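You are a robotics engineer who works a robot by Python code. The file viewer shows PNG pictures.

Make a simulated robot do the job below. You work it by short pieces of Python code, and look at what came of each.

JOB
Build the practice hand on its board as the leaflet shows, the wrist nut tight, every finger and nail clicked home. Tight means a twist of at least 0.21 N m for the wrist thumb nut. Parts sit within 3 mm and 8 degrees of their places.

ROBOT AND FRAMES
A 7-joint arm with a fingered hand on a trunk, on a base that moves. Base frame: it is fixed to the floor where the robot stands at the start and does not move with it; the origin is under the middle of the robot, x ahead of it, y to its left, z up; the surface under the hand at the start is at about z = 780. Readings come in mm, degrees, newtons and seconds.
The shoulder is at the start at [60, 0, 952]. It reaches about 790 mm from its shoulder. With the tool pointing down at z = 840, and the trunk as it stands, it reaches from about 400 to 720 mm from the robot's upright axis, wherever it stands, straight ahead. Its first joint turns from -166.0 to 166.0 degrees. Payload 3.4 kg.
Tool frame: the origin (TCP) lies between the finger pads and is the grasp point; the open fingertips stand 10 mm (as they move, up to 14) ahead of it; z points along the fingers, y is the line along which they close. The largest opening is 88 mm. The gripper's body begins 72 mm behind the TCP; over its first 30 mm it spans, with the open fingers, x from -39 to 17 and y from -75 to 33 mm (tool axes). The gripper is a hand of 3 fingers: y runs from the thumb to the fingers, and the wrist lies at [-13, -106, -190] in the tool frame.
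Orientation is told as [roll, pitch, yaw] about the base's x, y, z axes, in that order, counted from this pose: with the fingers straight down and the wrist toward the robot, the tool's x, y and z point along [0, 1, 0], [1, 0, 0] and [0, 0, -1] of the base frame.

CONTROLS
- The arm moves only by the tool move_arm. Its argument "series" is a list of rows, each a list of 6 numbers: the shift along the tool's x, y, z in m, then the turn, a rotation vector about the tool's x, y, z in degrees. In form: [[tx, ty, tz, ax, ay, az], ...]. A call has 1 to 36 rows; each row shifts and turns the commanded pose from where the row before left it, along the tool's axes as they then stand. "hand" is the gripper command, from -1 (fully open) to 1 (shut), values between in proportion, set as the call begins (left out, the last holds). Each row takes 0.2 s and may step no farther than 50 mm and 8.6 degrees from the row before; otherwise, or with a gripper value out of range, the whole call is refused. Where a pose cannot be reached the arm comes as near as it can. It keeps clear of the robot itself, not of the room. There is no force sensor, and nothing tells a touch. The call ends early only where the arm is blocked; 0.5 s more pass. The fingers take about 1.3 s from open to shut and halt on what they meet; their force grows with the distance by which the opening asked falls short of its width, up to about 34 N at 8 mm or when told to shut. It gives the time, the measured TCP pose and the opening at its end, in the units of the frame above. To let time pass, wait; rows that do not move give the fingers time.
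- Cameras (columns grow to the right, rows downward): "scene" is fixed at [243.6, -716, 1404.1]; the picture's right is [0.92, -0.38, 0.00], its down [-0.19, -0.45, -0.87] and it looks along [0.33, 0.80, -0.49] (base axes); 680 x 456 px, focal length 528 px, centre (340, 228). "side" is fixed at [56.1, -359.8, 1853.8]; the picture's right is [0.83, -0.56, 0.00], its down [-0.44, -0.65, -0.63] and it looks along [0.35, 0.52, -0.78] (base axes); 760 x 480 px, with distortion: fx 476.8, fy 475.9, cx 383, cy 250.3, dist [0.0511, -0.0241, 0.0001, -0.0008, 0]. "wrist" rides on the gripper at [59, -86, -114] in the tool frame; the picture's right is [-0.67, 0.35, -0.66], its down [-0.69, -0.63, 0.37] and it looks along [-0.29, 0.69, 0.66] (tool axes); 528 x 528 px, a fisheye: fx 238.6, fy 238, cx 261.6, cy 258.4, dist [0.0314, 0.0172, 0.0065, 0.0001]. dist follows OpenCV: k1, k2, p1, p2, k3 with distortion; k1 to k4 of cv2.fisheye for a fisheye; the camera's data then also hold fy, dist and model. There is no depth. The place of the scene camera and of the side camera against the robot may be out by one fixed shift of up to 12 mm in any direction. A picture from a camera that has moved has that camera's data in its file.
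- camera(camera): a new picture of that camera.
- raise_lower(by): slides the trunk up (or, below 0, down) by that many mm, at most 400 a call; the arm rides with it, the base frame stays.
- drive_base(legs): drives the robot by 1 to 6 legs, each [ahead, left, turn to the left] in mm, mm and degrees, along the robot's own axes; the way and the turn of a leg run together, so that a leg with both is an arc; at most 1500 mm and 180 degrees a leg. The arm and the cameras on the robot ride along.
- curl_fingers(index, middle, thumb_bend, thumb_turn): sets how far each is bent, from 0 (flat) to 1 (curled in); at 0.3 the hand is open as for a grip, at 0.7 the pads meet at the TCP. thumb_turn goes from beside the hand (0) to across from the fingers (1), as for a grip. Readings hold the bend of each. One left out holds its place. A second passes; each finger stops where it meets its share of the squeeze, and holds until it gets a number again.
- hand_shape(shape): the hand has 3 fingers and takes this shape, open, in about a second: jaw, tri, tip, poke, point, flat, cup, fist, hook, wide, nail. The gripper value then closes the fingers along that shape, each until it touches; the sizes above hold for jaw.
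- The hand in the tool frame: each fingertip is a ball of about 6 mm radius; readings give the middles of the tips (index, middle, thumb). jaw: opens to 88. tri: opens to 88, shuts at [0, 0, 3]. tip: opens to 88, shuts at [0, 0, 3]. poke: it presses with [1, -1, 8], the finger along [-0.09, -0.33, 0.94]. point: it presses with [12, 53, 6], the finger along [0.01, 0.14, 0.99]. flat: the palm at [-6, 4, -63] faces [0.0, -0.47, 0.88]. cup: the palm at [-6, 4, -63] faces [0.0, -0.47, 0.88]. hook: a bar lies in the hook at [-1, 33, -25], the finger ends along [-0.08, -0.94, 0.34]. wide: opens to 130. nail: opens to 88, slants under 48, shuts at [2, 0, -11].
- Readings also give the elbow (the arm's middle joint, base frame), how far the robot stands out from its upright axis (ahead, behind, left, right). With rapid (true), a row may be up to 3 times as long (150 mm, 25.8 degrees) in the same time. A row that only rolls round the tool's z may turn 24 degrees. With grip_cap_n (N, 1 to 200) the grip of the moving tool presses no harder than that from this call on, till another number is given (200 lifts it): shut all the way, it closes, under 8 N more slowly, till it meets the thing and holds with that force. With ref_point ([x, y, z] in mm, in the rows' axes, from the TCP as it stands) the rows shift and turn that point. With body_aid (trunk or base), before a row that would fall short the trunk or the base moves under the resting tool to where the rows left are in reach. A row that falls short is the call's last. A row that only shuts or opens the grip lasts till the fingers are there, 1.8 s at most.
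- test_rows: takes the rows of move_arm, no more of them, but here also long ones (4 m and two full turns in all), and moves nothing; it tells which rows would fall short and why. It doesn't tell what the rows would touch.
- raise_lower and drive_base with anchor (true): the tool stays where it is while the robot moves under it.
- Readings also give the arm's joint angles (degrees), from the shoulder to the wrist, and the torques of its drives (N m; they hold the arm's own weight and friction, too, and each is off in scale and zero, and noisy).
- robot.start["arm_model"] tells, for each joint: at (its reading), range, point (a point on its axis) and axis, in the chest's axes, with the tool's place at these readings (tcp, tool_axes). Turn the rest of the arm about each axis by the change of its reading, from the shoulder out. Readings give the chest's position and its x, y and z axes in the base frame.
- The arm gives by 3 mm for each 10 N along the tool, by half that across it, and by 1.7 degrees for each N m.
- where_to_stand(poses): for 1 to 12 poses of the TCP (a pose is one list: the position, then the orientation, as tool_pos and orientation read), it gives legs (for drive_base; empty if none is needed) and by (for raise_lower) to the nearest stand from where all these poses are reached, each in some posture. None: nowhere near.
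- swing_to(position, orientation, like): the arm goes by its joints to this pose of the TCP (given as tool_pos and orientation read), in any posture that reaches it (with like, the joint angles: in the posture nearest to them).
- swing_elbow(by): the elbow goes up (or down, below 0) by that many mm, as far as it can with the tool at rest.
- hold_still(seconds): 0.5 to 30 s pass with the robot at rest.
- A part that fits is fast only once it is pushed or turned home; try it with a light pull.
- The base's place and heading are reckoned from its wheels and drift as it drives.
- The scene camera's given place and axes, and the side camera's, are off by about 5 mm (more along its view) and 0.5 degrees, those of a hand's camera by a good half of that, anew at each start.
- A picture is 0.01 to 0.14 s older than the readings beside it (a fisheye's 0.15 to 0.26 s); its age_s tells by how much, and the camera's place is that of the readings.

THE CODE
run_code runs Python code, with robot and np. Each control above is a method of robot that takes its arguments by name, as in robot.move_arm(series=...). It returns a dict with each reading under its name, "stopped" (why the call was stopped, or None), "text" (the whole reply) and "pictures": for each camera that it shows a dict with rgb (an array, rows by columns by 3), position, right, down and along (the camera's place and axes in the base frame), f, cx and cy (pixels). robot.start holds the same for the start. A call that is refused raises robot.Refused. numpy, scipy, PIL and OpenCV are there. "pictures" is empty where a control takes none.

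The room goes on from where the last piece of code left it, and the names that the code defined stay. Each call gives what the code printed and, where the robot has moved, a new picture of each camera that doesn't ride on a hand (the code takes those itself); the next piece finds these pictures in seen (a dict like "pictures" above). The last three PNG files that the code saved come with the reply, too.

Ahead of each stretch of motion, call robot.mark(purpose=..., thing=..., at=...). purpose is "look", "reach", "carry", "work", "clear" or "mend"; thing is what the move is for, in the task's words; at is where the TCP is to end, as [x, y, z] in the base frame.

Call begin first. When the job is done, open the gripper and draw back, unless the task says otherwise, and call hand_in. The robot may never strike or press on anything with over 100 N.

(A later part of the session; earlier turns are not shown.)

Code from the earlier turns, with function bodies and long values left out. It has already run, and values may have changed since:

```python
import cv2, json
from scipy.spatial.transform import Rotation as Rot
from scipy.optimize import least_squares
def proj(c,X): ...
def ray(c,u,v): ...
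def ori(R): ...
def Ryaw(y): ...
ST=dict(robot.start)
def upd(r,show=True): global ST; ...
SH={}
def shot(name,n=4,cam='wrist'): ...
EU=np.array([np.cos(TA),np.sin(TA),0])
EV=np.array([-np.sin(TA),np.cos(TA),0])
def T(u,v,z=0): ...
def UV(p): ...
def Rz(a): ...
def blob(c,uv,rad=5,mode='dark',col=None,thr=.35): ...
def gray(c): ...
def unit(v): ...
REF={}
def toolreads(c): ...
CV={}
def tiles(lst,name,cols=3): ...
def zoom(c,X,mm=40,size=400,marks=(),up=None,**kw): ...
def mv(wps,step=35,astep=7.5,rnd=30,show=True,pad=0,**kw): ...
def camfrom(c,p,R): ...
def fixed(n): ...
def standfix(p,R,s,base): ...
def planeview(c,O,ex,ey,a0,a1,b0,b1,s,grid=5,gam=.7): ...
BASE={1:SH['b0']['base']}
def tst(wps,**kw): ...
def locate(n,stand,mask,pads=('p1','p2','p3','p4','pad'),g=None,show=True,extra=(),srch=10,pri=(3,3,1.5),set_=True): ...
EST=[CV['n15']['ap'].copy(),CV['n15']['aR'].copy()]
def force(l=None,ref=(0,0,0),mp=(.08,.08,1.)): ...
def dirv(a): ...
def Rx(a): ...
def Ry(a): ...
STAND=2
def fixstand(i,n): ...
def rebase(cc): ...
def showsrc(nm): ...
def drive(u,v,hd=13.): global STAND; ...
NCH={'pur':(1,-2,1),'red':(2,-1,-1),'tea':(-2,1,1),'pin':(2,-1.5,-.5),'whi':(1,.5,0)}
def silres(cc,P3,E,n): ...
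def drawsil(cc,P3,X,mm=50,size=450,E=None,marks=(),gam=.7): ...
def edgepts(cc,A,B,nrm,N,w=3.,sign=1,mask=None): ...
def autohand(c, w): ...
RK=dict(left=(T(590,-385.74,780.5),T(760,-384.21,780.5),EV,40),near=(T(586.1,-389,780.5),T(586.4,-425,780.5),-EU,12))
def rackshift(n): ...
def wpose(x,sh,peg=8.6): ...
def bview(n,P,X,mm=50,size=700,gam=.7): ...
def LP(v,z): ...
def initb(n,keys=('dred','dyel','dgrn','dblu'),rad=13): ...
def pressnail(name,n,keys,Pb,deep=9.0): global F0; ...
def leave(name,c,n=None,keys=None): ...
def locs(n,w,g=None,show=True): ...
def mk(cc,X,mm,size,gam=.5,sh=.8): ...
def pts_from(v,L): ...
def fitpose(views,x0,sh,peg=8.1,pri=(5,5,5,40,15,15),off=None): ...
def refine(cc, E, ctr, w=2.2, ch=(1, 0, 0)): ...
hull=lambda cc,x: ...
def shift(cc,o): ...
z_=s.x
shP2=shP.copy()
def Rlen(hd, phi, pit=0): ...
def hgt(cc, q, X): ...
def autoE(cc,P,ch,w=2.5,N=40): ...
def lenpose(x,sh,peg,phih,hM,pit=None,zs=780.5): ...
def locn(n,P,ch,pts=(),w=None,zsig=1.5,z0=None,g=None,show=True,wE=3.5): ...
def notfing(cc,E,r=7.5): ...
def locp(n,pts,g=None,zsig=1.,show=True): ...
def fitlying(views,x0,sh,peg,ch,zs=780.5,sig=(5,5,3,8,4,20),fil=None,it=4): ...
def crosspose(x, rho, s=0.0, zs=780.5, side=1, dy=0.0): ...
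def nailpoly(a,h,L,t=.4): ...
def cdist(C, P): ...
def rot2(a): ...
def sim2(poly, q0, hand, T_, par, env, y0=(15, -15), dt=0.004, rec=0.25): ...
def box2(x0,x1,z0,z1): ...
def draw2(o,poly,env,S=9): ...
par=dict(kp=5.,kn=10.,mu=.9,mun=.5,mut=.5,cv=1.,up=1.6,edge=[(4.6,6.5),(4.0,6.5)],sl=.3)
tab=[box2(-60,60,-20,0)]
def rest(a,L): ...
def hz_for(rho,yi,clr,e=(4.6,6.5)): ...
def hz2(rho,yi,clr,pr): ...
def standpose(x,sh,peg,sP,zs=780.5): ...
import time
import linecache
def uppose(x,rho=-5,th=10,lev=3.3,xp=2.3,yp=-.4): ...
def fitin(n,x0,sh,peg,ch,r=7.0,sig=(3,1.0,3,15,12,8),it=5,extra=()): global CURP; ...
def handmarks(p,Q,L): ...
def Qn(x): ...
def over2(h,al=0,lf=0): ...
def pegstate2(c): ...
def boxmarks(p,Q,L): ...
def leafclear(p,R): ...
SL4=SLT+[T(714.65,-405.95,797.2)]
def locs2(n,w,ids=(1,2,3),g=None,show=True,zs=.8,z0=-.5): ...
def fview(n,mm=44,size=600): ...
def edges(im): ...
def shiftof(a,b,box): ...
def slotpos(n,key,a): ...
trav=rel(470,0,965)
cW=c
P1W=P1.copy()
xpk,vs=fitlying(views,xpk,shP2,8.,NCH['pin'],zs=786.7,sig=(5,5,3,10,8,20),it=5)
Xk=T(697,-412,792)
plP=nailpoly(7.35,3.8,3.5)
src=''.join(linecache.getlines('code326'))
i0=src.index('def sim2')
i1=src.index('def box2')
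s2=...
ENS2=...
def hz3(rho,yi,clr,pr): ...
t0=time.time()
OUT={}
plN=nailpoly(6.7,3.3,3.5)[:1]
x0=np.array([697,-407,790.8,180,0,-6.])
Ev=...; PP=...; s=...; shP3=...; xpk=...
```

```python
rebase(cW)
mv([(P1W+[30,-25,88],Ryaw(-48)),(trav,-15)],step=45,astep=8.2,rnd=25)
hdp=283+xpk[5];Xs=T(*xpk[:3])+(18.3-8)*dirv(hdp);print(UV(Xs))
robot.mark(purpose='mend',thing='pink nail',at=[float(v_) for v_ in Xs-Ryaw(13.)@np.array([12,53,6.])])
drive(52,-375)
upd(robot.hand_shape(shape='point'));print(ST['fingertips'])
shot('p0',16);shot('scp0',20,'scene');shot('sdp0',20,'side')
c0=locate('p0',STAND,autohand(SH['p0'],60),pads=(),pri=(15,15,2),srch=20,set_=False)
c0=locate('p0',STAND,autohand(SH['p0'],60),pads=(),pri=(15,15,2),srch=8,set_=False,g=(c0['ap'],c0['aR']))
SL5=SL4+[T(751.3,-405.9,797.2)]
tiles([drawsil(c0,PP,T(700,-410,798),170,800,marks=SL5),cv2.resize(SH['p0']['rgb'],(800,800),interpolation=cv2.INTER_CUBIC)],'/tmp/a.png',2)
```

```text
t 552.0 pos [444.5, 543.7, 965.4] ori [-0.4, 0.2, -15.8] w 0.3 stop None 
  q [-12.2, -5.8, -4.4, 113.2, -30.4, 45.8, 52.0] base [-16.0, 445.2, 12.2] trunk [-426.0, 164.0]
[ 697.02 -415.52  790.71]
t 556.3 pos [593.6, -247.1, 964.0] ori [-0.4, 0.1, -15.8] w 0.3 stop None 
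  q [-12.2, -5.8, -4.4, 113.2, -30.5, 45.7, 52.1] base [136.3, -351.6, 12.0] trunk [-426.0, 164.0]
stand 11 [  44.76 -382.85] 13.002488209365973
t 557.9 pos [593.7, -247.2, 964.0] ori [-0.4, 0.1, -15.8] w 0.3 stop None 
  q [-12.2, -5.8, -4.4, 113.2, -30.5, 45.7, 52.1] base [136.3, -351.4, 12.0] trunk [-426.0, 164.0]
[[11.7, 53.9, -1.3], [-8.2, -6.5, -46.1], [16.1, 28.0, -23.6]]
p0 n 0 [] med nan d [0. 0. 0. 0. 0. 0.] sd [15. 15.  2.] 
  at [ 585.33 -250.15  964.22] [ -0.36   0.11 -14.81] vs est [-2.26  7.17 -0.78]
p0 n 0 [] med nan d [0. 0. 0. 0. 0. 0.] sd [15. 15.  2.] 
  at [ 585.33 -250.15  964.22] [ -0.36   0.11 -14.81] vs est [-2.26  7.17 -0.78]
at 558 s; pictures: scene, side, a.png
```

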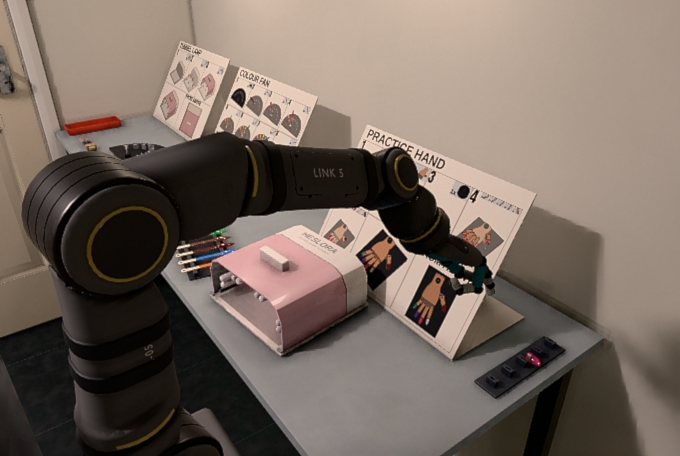

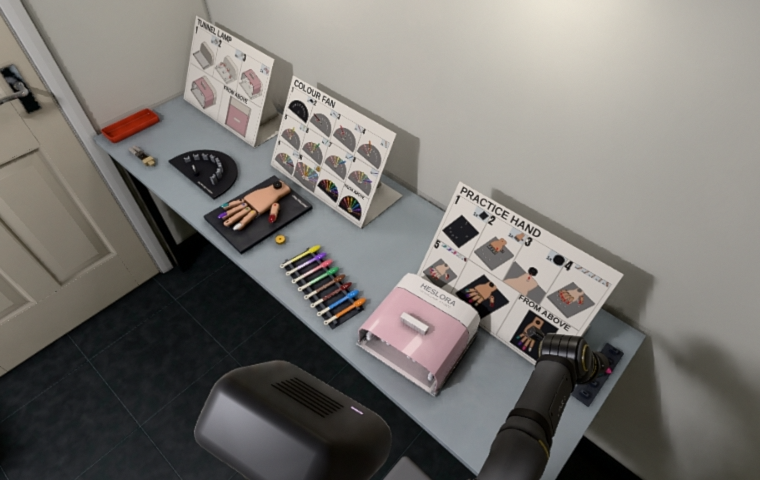

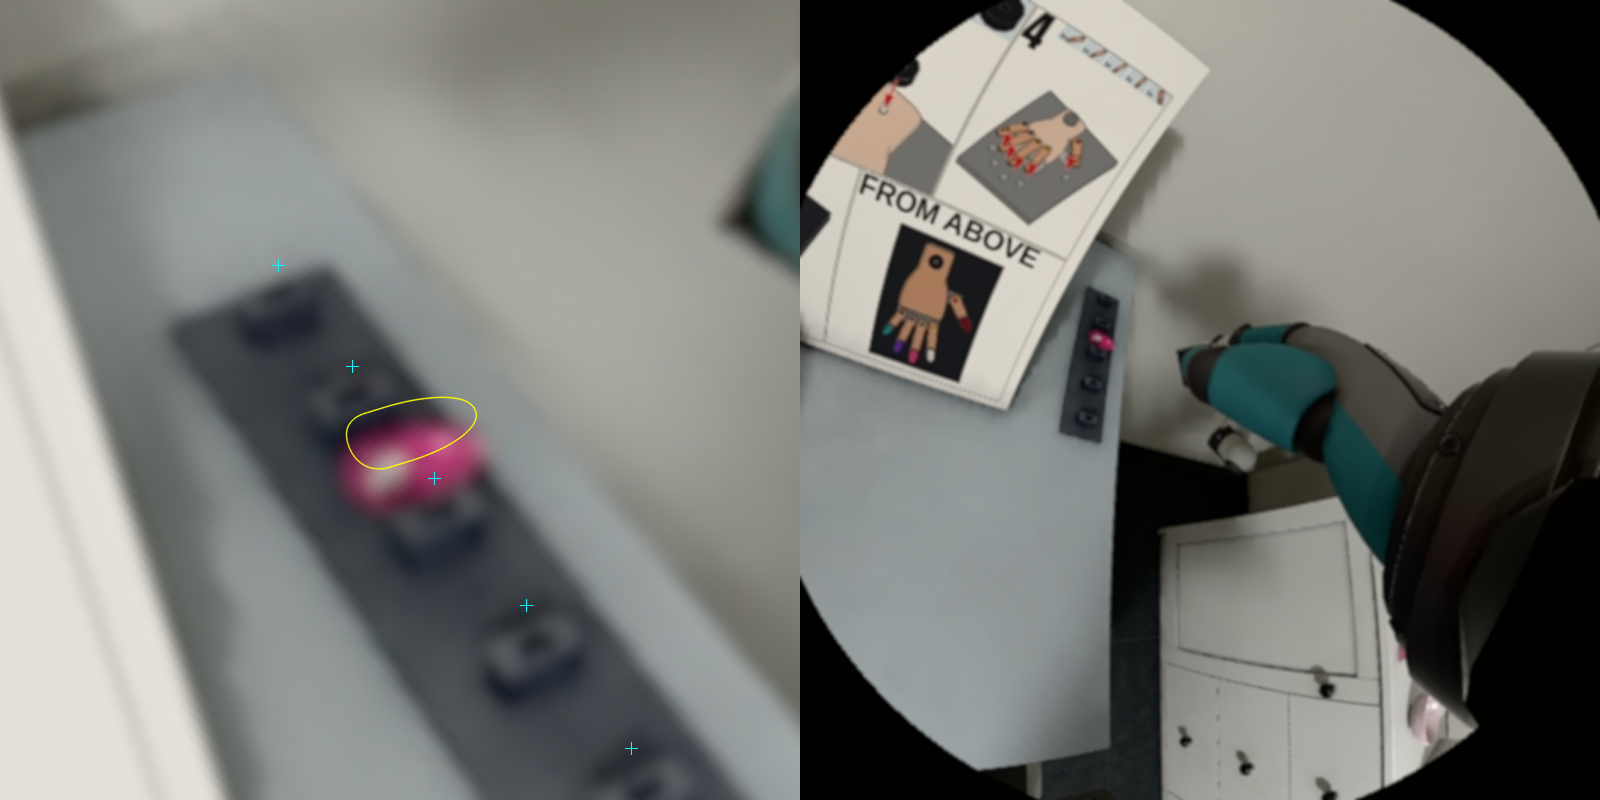

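```python
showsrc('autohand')
m_=np.full((528,528),255,np.uint8);m_[200:,240:]=0
m0=autohand(SH['w0'],0);print(m0.dtype,m0.max())
m_=(m_>0).astype(m0.dtype)*m0.max()
c0=locate('p0',STAND,m_,pads=(),pri=(15,15,2),srch=20,set_=False)
c0=locate('p0',STAND,m_,pads=(),pri=(15,15,2),srch=8,set_=False,g=(c0['ap'],c0['aR']))
tiles([drawsil(c0,PP,T(700,-410,798),170,800,marks=SL5)],'/tmp/a.png',1)
```

```text
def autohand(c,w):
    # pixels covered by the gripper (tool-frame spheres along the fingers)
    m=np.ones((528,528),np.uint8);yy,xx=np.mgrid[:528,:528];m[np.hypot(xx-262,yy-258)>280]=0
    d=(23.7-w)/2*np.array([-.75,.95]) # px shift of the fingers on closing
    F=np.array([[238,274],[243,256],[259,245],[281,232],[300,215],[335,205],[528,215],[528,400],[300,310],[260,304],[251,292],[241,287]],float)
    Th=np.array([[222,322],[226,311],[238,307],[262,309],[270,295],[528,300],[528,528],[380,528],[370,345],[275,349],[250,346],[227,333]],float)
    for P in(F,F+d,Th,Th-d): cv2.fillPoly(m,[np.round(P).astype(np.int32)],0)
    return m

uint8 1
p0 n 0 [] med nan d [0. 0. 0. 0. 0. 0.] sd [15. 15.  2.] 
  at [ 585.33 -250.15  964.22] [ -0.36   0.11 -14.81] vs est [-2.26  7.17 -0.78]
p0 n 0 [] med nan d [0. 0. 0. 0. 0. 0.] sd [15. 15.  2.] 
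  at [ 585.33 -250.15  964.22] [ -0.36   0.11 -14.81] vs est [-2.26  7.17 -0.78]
at 558 s; pictures: a.png
```

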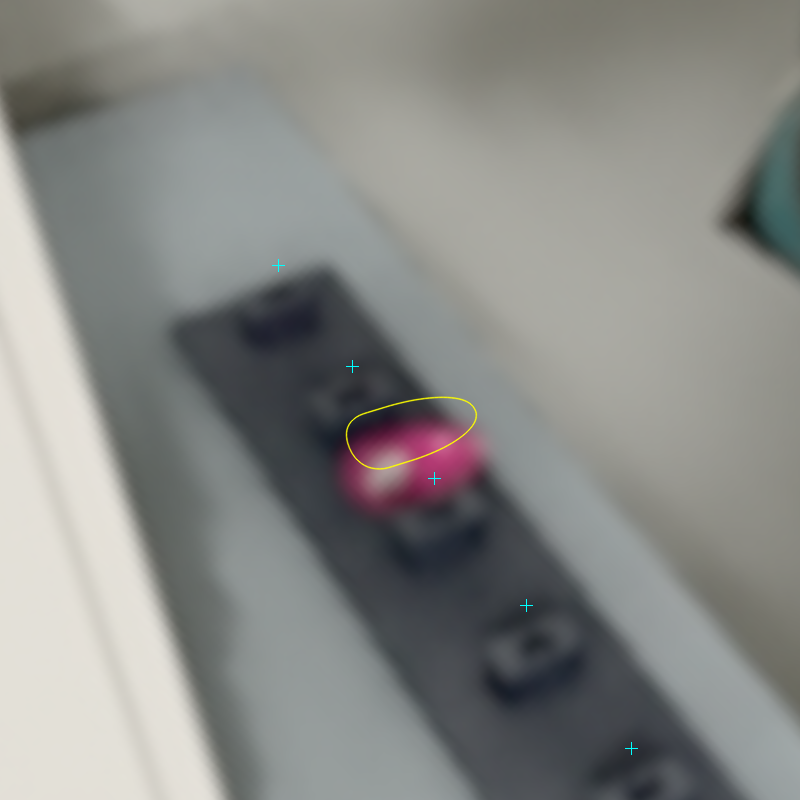

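```python
vv=zoom(c0,T(700,-410,798),170,800)
q_=pts_from(vv,[(535,645),(438,517),(352,399),(278,298)])
c_=SH['p0'];p0,Q0=standfix(*toolreads(c_),STAND,c_['base'])
s=least_squares(lambda x:np.r_[((proj(camfrom(c_,p0+x,Q0),np.array(SL5[1:]))-q_)/.4).ravel(),x[2]/.7],np.zeros(3));print(s.x,s.fun)
c0=locate('p0',STAND,m_,pads=(),pri=(15,15,2),srch=10,set_=False,g=(p0+s.x,Q0))
tiles([drawsil(c0,PP,T(700,-410,798),170,800,marks=SL5)],'/tmp/a.png',1)
```

```text
[ 9.86 -1.96  0.05] [-1.22 -0.01  0.2  -0.22  0.34  0.59  0.88 -0.36  0.07]
p0 n 0 [] med nan d [0. 0. 0. 0. 0. 0.] sd [15. 15.  2.] 
  at [ 585.33 -250.15  964.22] [ -0.36   0.11 -14.81] vs est [-2.26  7.17 -0.78]
at 558 s; pictures: a.png
```

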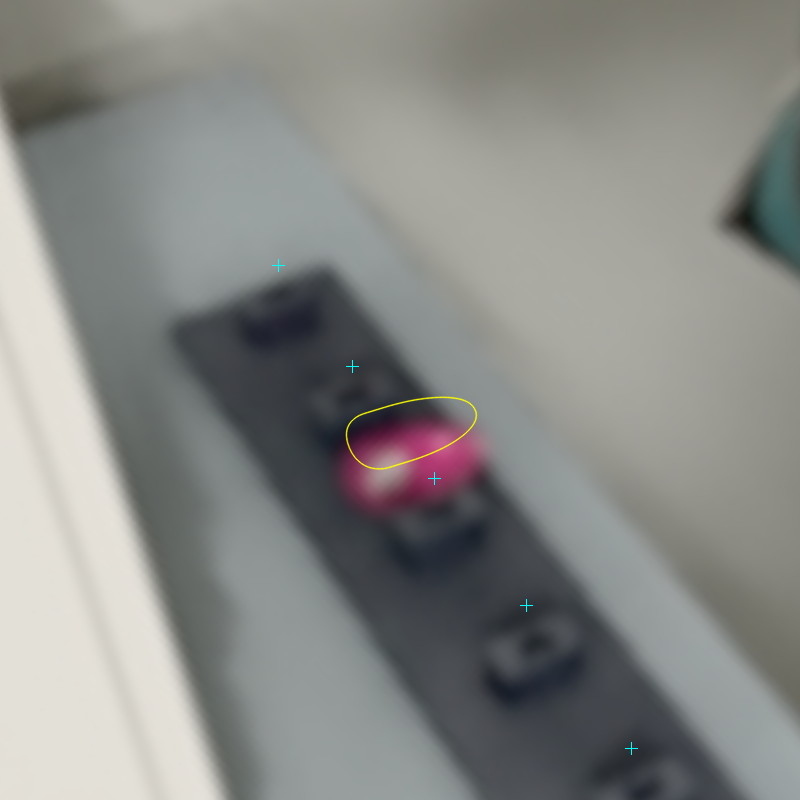

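```python
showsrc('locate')
def gl(fn,seen=None):
    seen=seen if seen is not None else set();import types
    def names(co):
        o=set(co.co_names)
        for k_ in co.co_consts:
            if isinstance(k_,types.CodeType): o|=names(k_)
        return o
    for n in names(fn.__code__):
        if n in globals() and n not in seen:
            seen.add(n)
            if isinstance(globals()[n],types.FunctionType): gl(globals()[n],seen)
    return seen
print({n:type(globals()[n]).__name__ for n in gl(locate)})
```

```text
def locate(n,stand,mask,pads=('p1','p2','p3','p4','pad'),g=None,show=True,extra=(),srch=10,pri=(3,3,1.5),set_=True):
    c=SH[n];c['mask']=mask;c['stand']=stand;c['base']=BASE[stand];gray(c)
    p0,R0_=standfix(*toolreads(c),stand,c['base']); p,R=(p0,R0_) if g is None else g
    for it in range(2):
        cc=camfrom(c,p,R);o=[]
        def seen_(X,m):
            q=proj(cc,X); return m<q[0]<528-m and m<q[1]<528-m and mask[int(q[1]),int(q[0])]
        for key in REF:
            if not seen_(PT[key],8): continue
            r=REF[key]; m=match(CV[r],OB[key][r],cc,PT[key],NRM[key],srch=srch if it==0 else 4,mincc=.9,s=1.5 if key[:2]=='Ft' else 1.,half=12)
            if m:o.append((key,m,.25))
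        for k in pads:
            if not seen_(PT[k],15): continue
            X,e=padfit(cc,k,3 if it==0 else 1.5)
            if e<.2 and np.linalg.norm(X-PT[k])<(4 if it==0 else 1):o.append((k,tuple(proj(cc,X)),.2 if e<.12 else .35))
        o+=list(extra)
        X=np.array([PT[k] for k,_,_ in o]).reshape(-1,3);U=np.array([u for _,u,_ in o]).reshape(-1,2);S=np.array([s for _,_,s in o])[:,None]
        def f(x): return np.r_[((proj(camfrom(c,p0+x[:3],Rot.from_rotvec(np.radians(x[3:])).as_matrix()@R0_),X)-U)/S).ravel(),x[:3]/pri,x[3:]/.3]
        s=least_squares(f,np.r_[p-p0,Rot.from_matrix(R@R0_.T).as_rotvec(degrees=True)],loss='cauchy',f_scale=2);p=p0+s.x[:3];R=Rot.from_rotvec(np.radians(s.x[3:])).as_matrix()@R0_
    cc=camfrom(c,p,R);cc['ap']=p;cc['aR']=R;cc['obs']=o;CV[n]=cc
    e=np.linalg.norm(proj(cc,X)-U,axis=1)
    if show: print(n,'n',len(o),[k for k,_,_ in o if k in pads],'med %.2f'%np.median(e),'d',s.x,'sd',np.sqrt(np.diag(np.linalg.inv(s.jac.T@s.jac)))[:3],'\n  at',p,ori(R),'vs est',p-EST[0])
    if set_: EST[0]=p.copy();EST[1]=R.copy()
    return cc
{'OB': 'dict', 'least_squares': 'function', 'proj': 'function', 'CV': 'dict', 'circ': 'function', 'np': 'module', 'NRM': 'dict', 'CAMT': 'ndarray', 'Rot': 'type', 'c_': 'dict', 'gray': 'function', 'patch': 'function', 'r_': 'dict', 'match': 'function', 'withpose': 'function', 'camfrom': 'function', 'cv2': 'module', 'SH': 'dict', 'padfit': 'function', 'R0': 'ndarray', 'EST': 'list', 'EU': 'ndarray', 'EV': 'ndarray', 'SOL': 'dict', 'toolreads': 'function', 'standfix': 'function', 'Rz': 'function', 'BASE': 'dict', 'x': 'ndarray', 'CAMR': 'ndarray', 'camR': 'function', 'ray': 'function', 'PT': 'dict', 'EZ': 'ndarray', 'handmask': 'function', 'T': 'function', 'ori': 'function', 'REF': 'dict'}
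at 558 s; pictures: none, as the robot has not moved
```

```python
from collections import Counter
print(Counter(REF.values()))
dP=np.array([9.86,-1.96,0.]);c0=camfrom(SH['p0'],p0+dP,Q0);c0['ap']=p0+dP;c0['aR']=Q0;CV['p0']=c0;fixstand(STAND,'p0');rebase(c0)
RP=Ryaw(13.);BP=np.array([11.8,53.3,-.6])
def ballpose(X,R=RP): return X-R@BP,R
Cb=Xs+[0,0,6.0]
wp=[(T(560,-410,940),Ryaw(3.)),(ballpose(Cb+[0,0,60])[0]-10*EU,RP),ballpose(Cb+[0,0,32]),ballpose(Cb+[0,0,14])]
print([leafclear(*w) for w in wp],leafclear(*ballpose(Cb+40*EV)))
t_=tst(wp,step=40,rnd=25);assert t_['text'].startswith('every')
mv(wp,step=40,rnd=25,pad=2)
shot('pk1',16);shot('scpk1',20,'scene');shot('sdpk1',20,'side');rackshift('scpk1');F0=force()[0];print(ST['fingertips'])
cc=camfrom(SH['pk1'],EST[0],EST[1]);bl=EST[0]+EST[1]@BP
tiles([drawsil(cc,PP,T(680,-410,797),150,800,gam=.6,marks=SL5+[bl]),drawsil(shift(fixed('scpk1'),z_[5:7]),PP,Xk+[0,0,10],90,800,gam=.55,marks=SL5+[bl])],'/tmp/a.png',2)
```

```text
Counter({'w1': 70, 'b0': 64, 'n0': 59, 'n7': 48, 'n3': 25, 'b5': 9, 'b2': 6, 'b1': 2})
stand 11 [  3.29 -13.32   1.  ] dz 0.0
[array([217.9, 247.2, 173.3]), array([126.9, 161.5,  95.4]), array([105. , 142.3,  79.9]), array([ 96.4, 134.9,  74.3])] [ 84.6 108.9  40.1]
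8 every row is in reach
fingertips at the last pose, as now bent (base frame): [[772.0, -246.0, 811.0], [717.0, -279.0, 856.0], [745.0, -249.0, 833.0]]
t 560.6 pos [722.2, -269.7, 810.9] ori [0.0, -0.2, 11.9] w 80.4 stop None 
  q [6.7, 30.1, -1.6, 97.3, 18.5, 16.5, -23.3] base [136.3, -351.4, 12.0] trunk [-426.0, 164.0]
scpk1 near 590.2975811588306 right [  12.2  -429.15]
[[11.5, 52.9, -0.3], [-7.8, -5.9, -47.9], [14.6, 26.5, -22.9]]
at 561 s; pictures: scene, side, a.png
```

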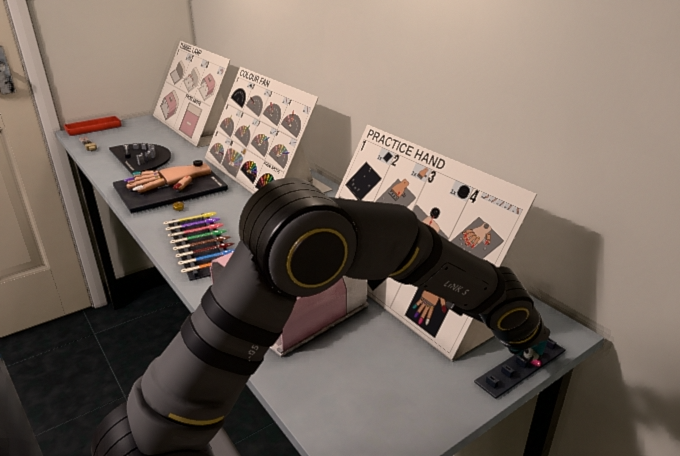

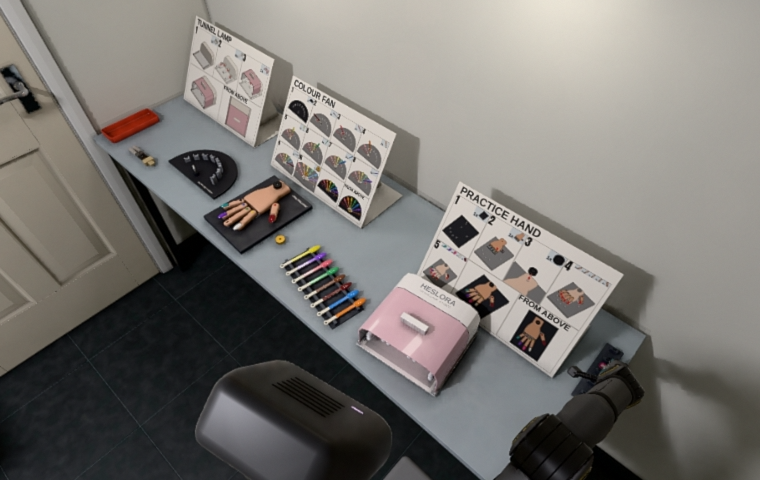

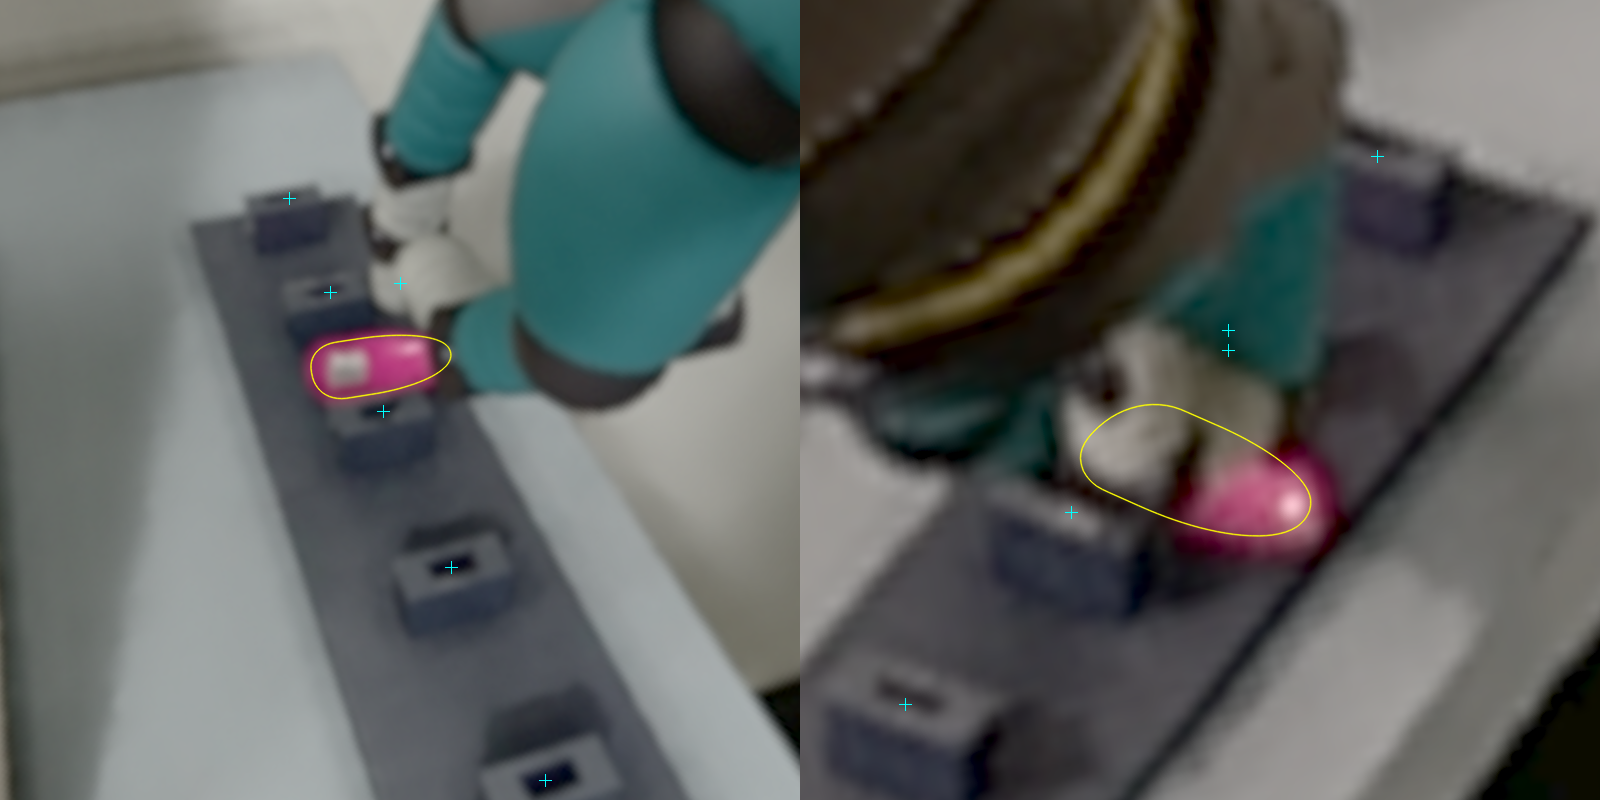

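```python
def locs3(n,ids=(0,1),g=None,show=True,zs=.7,z0=-.5,extra=(),edge=True):
    c=SH[n];c['stand']=STAND;c['base']=BASE[STAND];gray(c);p0,Q0=standfix(*toolreads(c),STAND,c['base']);p,R=(p0,Q0) if g is None else g
    S_=np.array([SL5[i] for i in ids]);m=np.ones((528,528),np.uint8)
    for it in range(3):
        cc=camfrom(c,p,R);U=np.array([blob(cc,proj(cc,X_),6,'dark',thr=.45) for X_ in S_]);A,B,nr,N=RK['left'];uv=edgepts(cc,A,B,nr,N,3,mask=m)[1] if edge else []
        def f(x):
            k_=camfrom(c,p0+x[:3],Rot.from_rotvec(np.radians(x[3:])).as_matrix()@Q0);nn=unit(np.cross(A-k_['position'],B-k_['position']))
            return np.concatenate([((proj(k_,S_)-U)/.2).ravel(),np.array([ray(k_,*u)[1]@nn for u in uv])*238/.8,(x[:3]-[0,0,z0])/[6,6,zs],x[3:]/.15]+[(proj(k_,X_)-q)/.4 for X_,q in extra])
        s=least_squares(f,np.r_[p-p0,0,0,0],loss='soft_l1',f_scale=1.5);p=p0+s.x[:3];R=Rot.from_rotvec(np.radians(s.x[3:])).as_matrix()@Q0
    cc=camfrom(c,p,R);cc['ap']=p;cc['aR']=R;CV[n]=cc
    if show:print(n,'d',np.round(s.x,2),'res',np.round(U-proj(cc,S_),2).tolist(),'\n  at uv',UV(p),ori(R))
    return cc
print([np.round(UV(x_),1) for x_ in RK['left'][:2]])
c=locs3('pk1',g=(EST[0].copy(),EST[1].copy()))
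bl=c['ap']+c['aR']@BP;print('ball',UV(bl),'goal',UV(Cb))
tiles([drawsil(c,PP,T(700,-408,797),70,900,gam=.6,marks=SL5+[bl])],'/tmp/a.png',1)
```

```text
[array([ 592. , -384.8,  780.5]), array([ 762. , -384.4,  780.5])]
pk1 d [ 0.26  1.47 -2.43 -0.06 -0.04 -0.39] res [[0.06, 0.06], [0.17, 0.07]] 
  at uv [ 644.39 -427.5   808.3 ] [-0.07 -0.18 12.48]
ball [ 697.8  -416.18  809.06] goal [ 697.02 -415.52  796.71]
at 561 s; pictures: a.png
```

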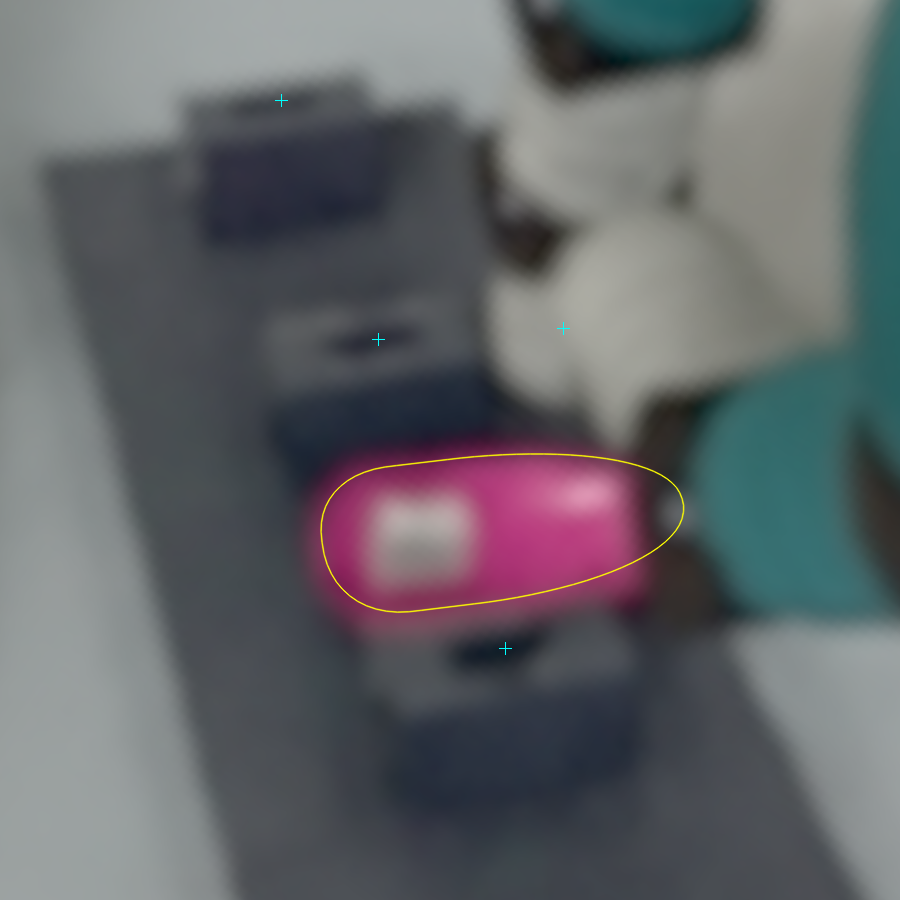

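```python
rebase(c);EST[0][2]+=.3
Cb=Cb+.2*EU
mv([ballpose(Cb+[0,0,4]),ballpose(Cb+[0,0,-.8])],step=3.5,rnd=1.5,pad=2)
shot('pk2',16);shot('scpk2',20,'scene');print(ST['fingertips'],(force()[0]-F0)[:3])
c=locs3('pk2',g=(EST[0].copy(),EST[1].copy()),z0=-1.2)
bl=c['ap']+c['aR']@BP;print('ball',UV(bl),'goal',UV(Cb))
tiles([drawsil(CV['pk1'],PP,T(700,-408,797),60,700,gam=.6),drawsil(c,PP,T(700,-408,797),60,700,gam=.6,marks=SL5+[bl]),drawsil(shift(fixed('scpk2'),z_[5:7]),PP,Xk+[0,0,10],70,700,gam=.55,marks=SL5+[bl])],'/tmp/a.png',3)
```

```text
t 562.1 pos [719.8, -268.9, 796.4] ori [0.1, 0.3, 12.3] w 80.4 stop None 
  q [8.1, 31.5, 0.1, 97.6, 19.1, 15.3, -24.8] base [136.3, -351.4, 12.0] trunk [-426.0, 164.0]
[[11.5, 52.9, -0.3], [-7.8, -5.9, -47.9], [14.6, 26.5, -22.9]] [ 0.79 -0.05 -1.05]
pk2 d [ 1.15  1.53 -1.27 -0.01 -0.03 -0.3 ] res [[-0.03, -0.05], [0.09, 0.1]] 
  at uv [ 643.34 -426.07  795.43] [ 0.12  0.24 13.04]
ball [ 696.63 -414.23  795.83] goal [ 697.22 -415.52  796.71]
at 562 s; pictures: scene, side
```

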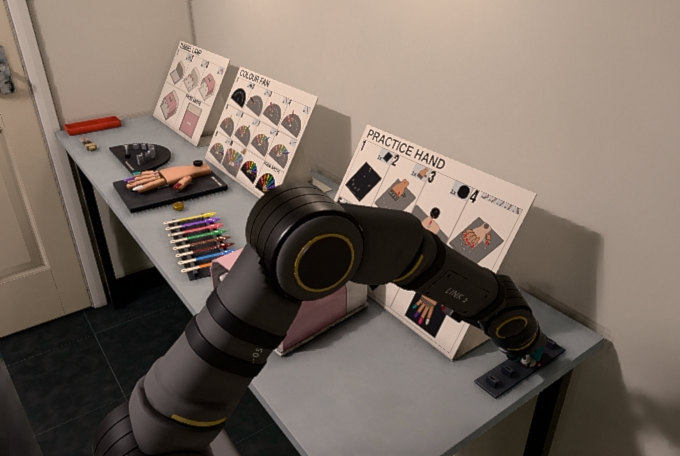

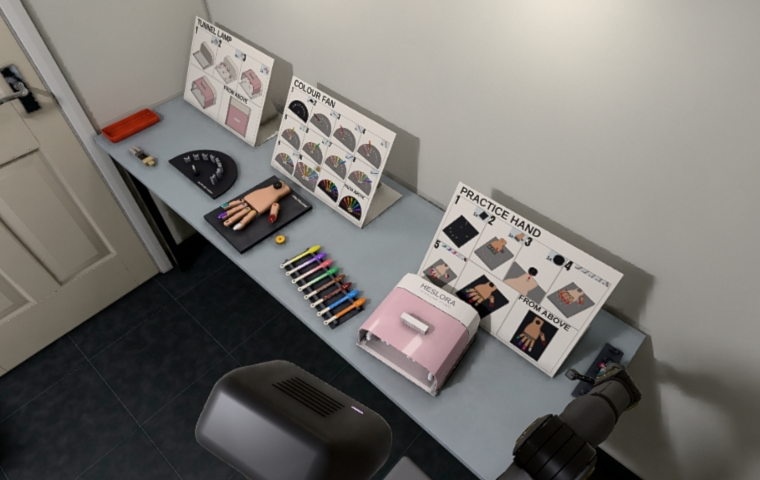

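View /tmp/a.png

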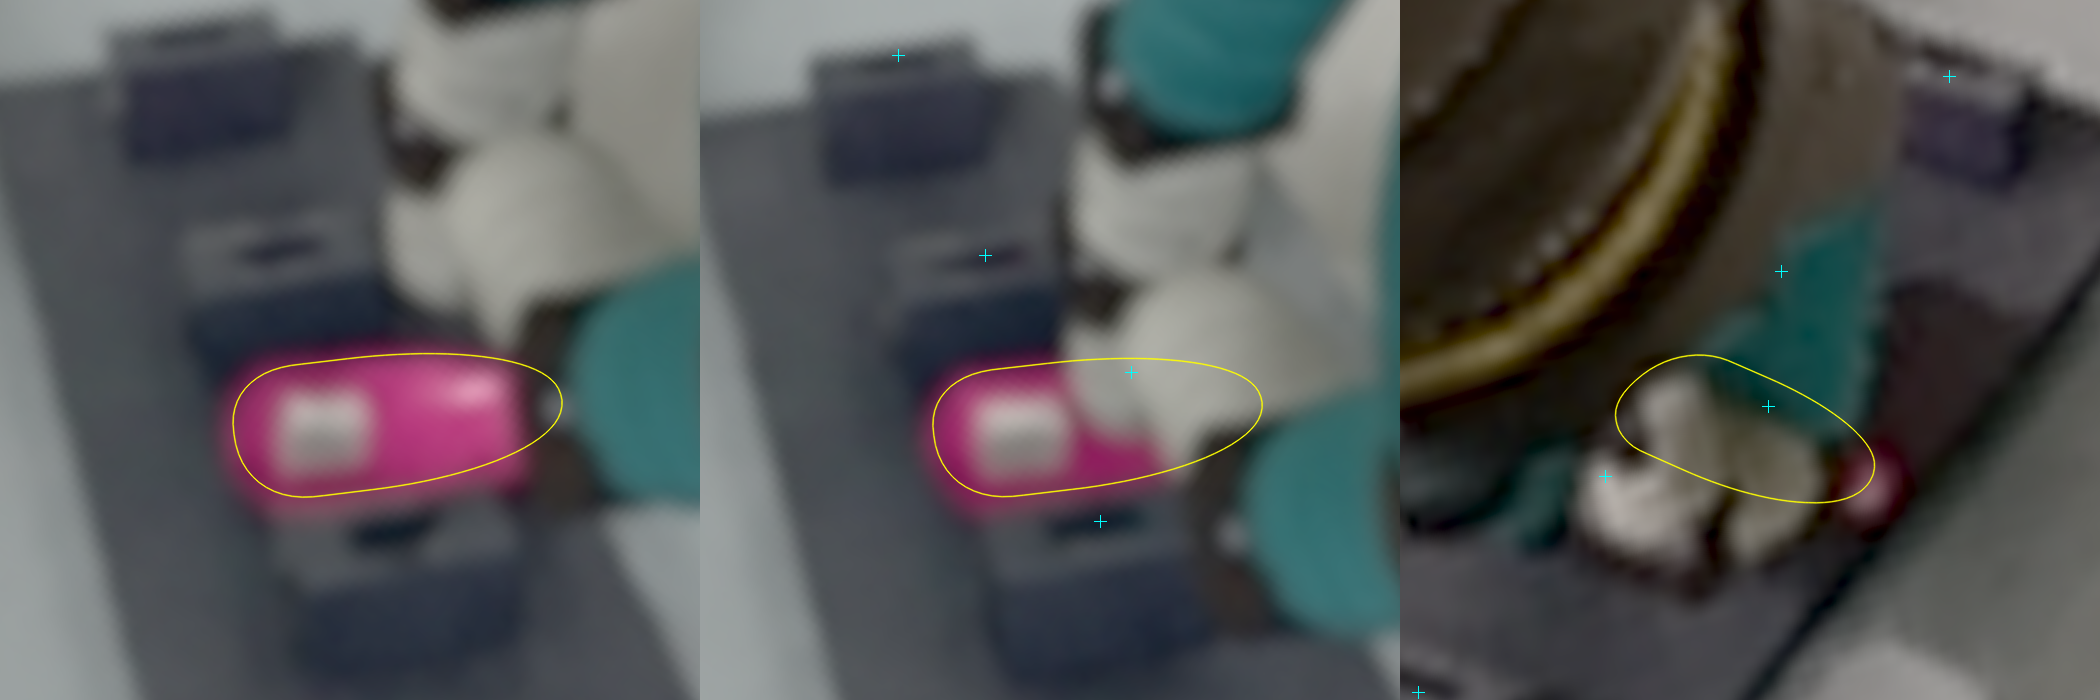

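```python
ax=-dirv(hdp);print(ax@EU,ax@EV)
p_=EST[0].copy()
robot.mark(purpose='mend',thing='pink nail',at=[float(v_) for v_ in p_+38*ax])
mv([(p_+[0,0,-.6]+.5*ax,RP),(p_+[0,0,-.7]+12*ax,RP)],step=3,rnd=.5,pad=2)
shot('pk3',16);shot('scpk3',20,'scene');rackshift('scpk3');print(ST['fingertips'],(force()[0]-F0)[:3])
c=locs3('pk3',g=(EST[0].copy(),EST[1].copy()),z0=-1.2)
bl=c['ap']+c['aR']@BP;print('ball',UV(bl))
P12=PP+12*ax
tiles([drawsil(c,P12,T(700,-398,795),70,800,gam=.6,marks=SL5+[bl]),drawsil(shift(fixed('scpk3'),z_[5:7]),P12,Xk+[0,0,10],90,800,gam=.55,marks=SL5+[bl])],'/tmp/b.png',2)
```

```text
0.12832636344299067 0.991731992246644
t 563.8 pos [720.0, -257.4, 796.8] ori [0.1, 0.2, 12.3] w 80.4 stop None 
  q [5.2, 31.5, -1.5, 97.6, 18.5, 15.0, -22.5] base [136.3, -351.4, 12.0] trunk [-426.0, 164.0]
scpk3 near 590.2881728357662 right [   3.33 -428.91]
[[11.5, 52.9, -0.3], [-7.8, -5.9, -47.9], [14.6, 26.5, -22.9]] [ 0.87  0.24 -1.06]
pk3 d [ 0.23  0.7  -1.77 -0.02 -0.04 -0.35] res [[-0.03, -0.02], [0.18, 0.1]] 
  at uv [ 644.23 -414.85  795.49] [ 0.16  0.16 13.02]
ball [ 697.52 -403.03  795.98]
at 564 s; pictures: scene, side, b.png
```

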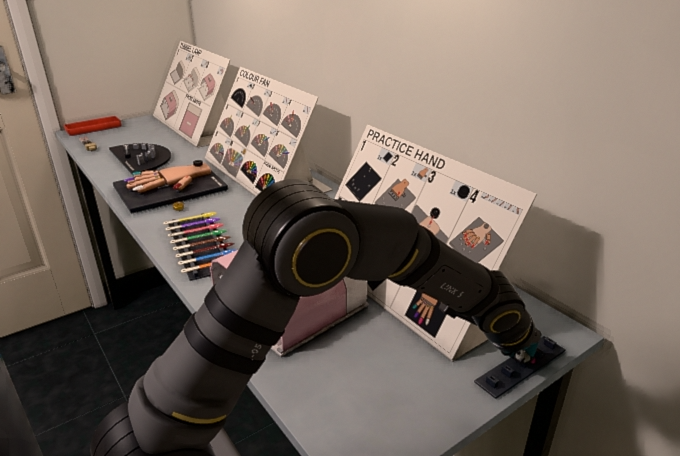

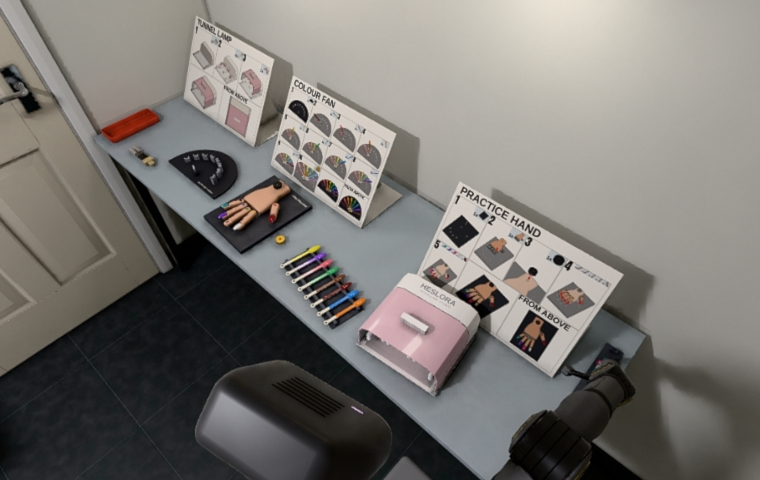

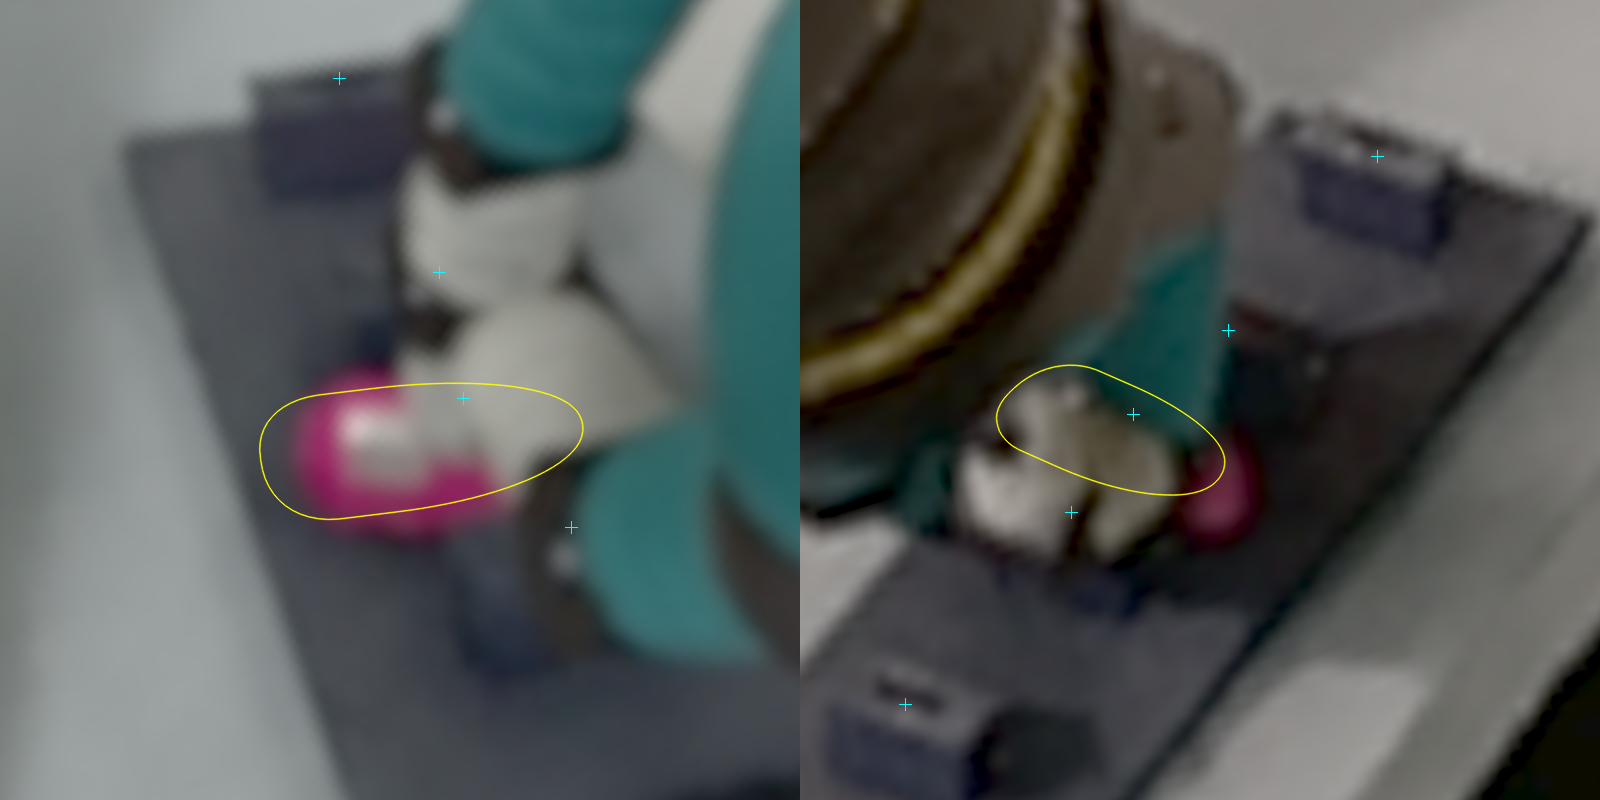

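```python
va=zoom(c,T(700,-398,793),40,900,gam=.7,sharp=.6);vb=zoom(shift(fixed('scpk3'),z_[5:7]),T(695,-410,792),50,900,gam=.55)
tiles([va['im'],vb['im']],'/tmp/a.png',2)
```

```text
at 564 s; pictures: a.png
```

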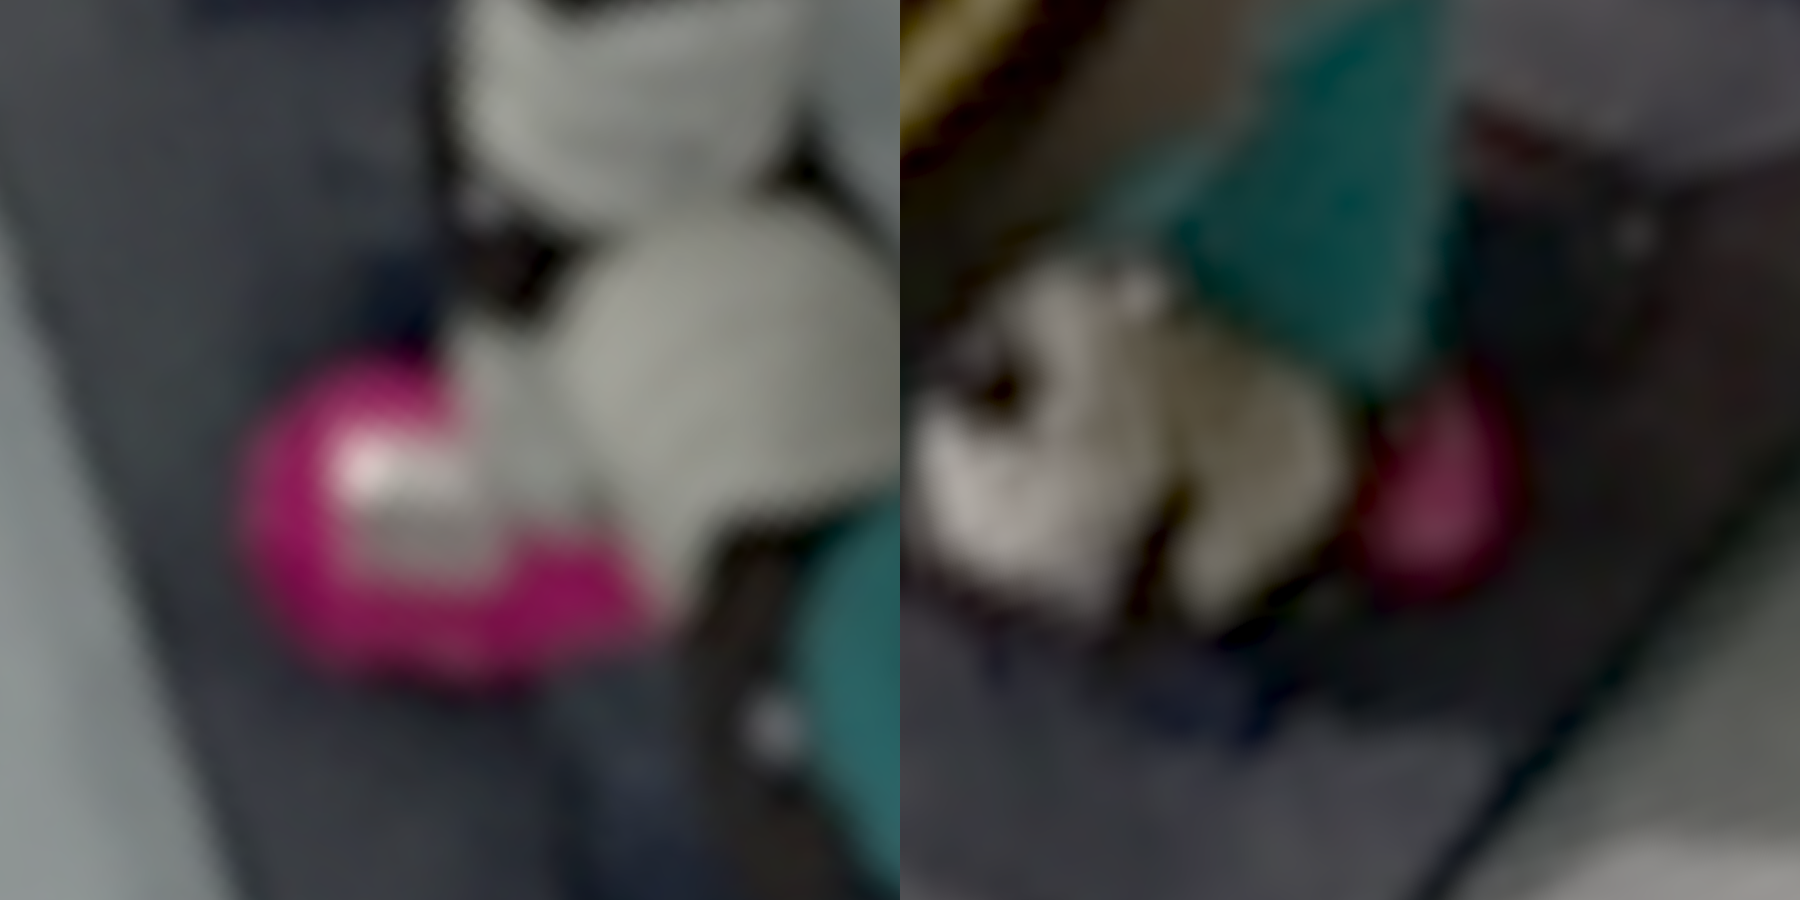

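```python
Ea=pts_from(va,[(440,360),(380,350),(310,378),(258,440),(243,520),(268,608),(322,668),(400,686),(480,688)])
Eb=pts_from(vb,[(572,372),(606,430),(618,500),(588,566),(530,595),(482,585)])
cs3=shift(fixed('scpk3'),z_[5:7])
# reference: the same kind of points on the known first pose
cs0=shift(fixed('scpk1'),z_[5:7]);E0=autoE(cs0,PP,NCH['pin'],w=3);E0=E0[(E0-proj(cs0,PP.mean(0)))@unit(proj(cs0,Xs)-proj(cs0,PP.mean(0)))>4];print('scene bias',np.round(silres(cs0,PP,E0,None),1))
x0=np.array([700,-397.5,790.7,180,0,-20.])
def f(z):
    P=wpose(z,shP3,8.);return np.r_[(silres(c,P,Ea,None)-.9)/.4,(silres(cs3,P,Eb,None)-.9)/.5,(z-x0)/[5,5,3,12,6,20],(P[:,2].min()-786.7)/.1]
s=least_squares(f,x0,loss='soft_l1');print(s.x,np.sqrt(np.diag(np.linalg.inv(s.jac.T@s.jac))));x3=s.x;P3=wpose(x3,shP3,8.)
Q3=Rz(283+x3[5])@Ry(-x3[4])@Rx(x3[3]);print('ball in nail frame',Q3.T@(bl-T(*x3[:3])))
pegs=[T(*x3[:3])+Q3@np.array([a_,0,-3.5]) for a_ in(-3.25,3.25)]
tiles([drawsil(c,P3,T(700,-398,793),50,700,gam=.7,E=Ea,marks=pegs+[bl]),drawsil(cs3,P3,T(695,-410,792),60,700,gam=.55,E=Eb)],'/tmp/b.png',2)
```

```text
scene bias [-0.9 -0.3  0.4  0.8  1.   1.2  1.3  1.1  0.7  0.5  0.3]
[ 697.73 -397.05  791.34  196.04   -3.19   -7.05] [0.7  0.26 0.47 2.85 3.66 4.74]
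ball in nail frame [ 5.69 -1.88 -4.63]
at 564 s; pictures: b.png
```

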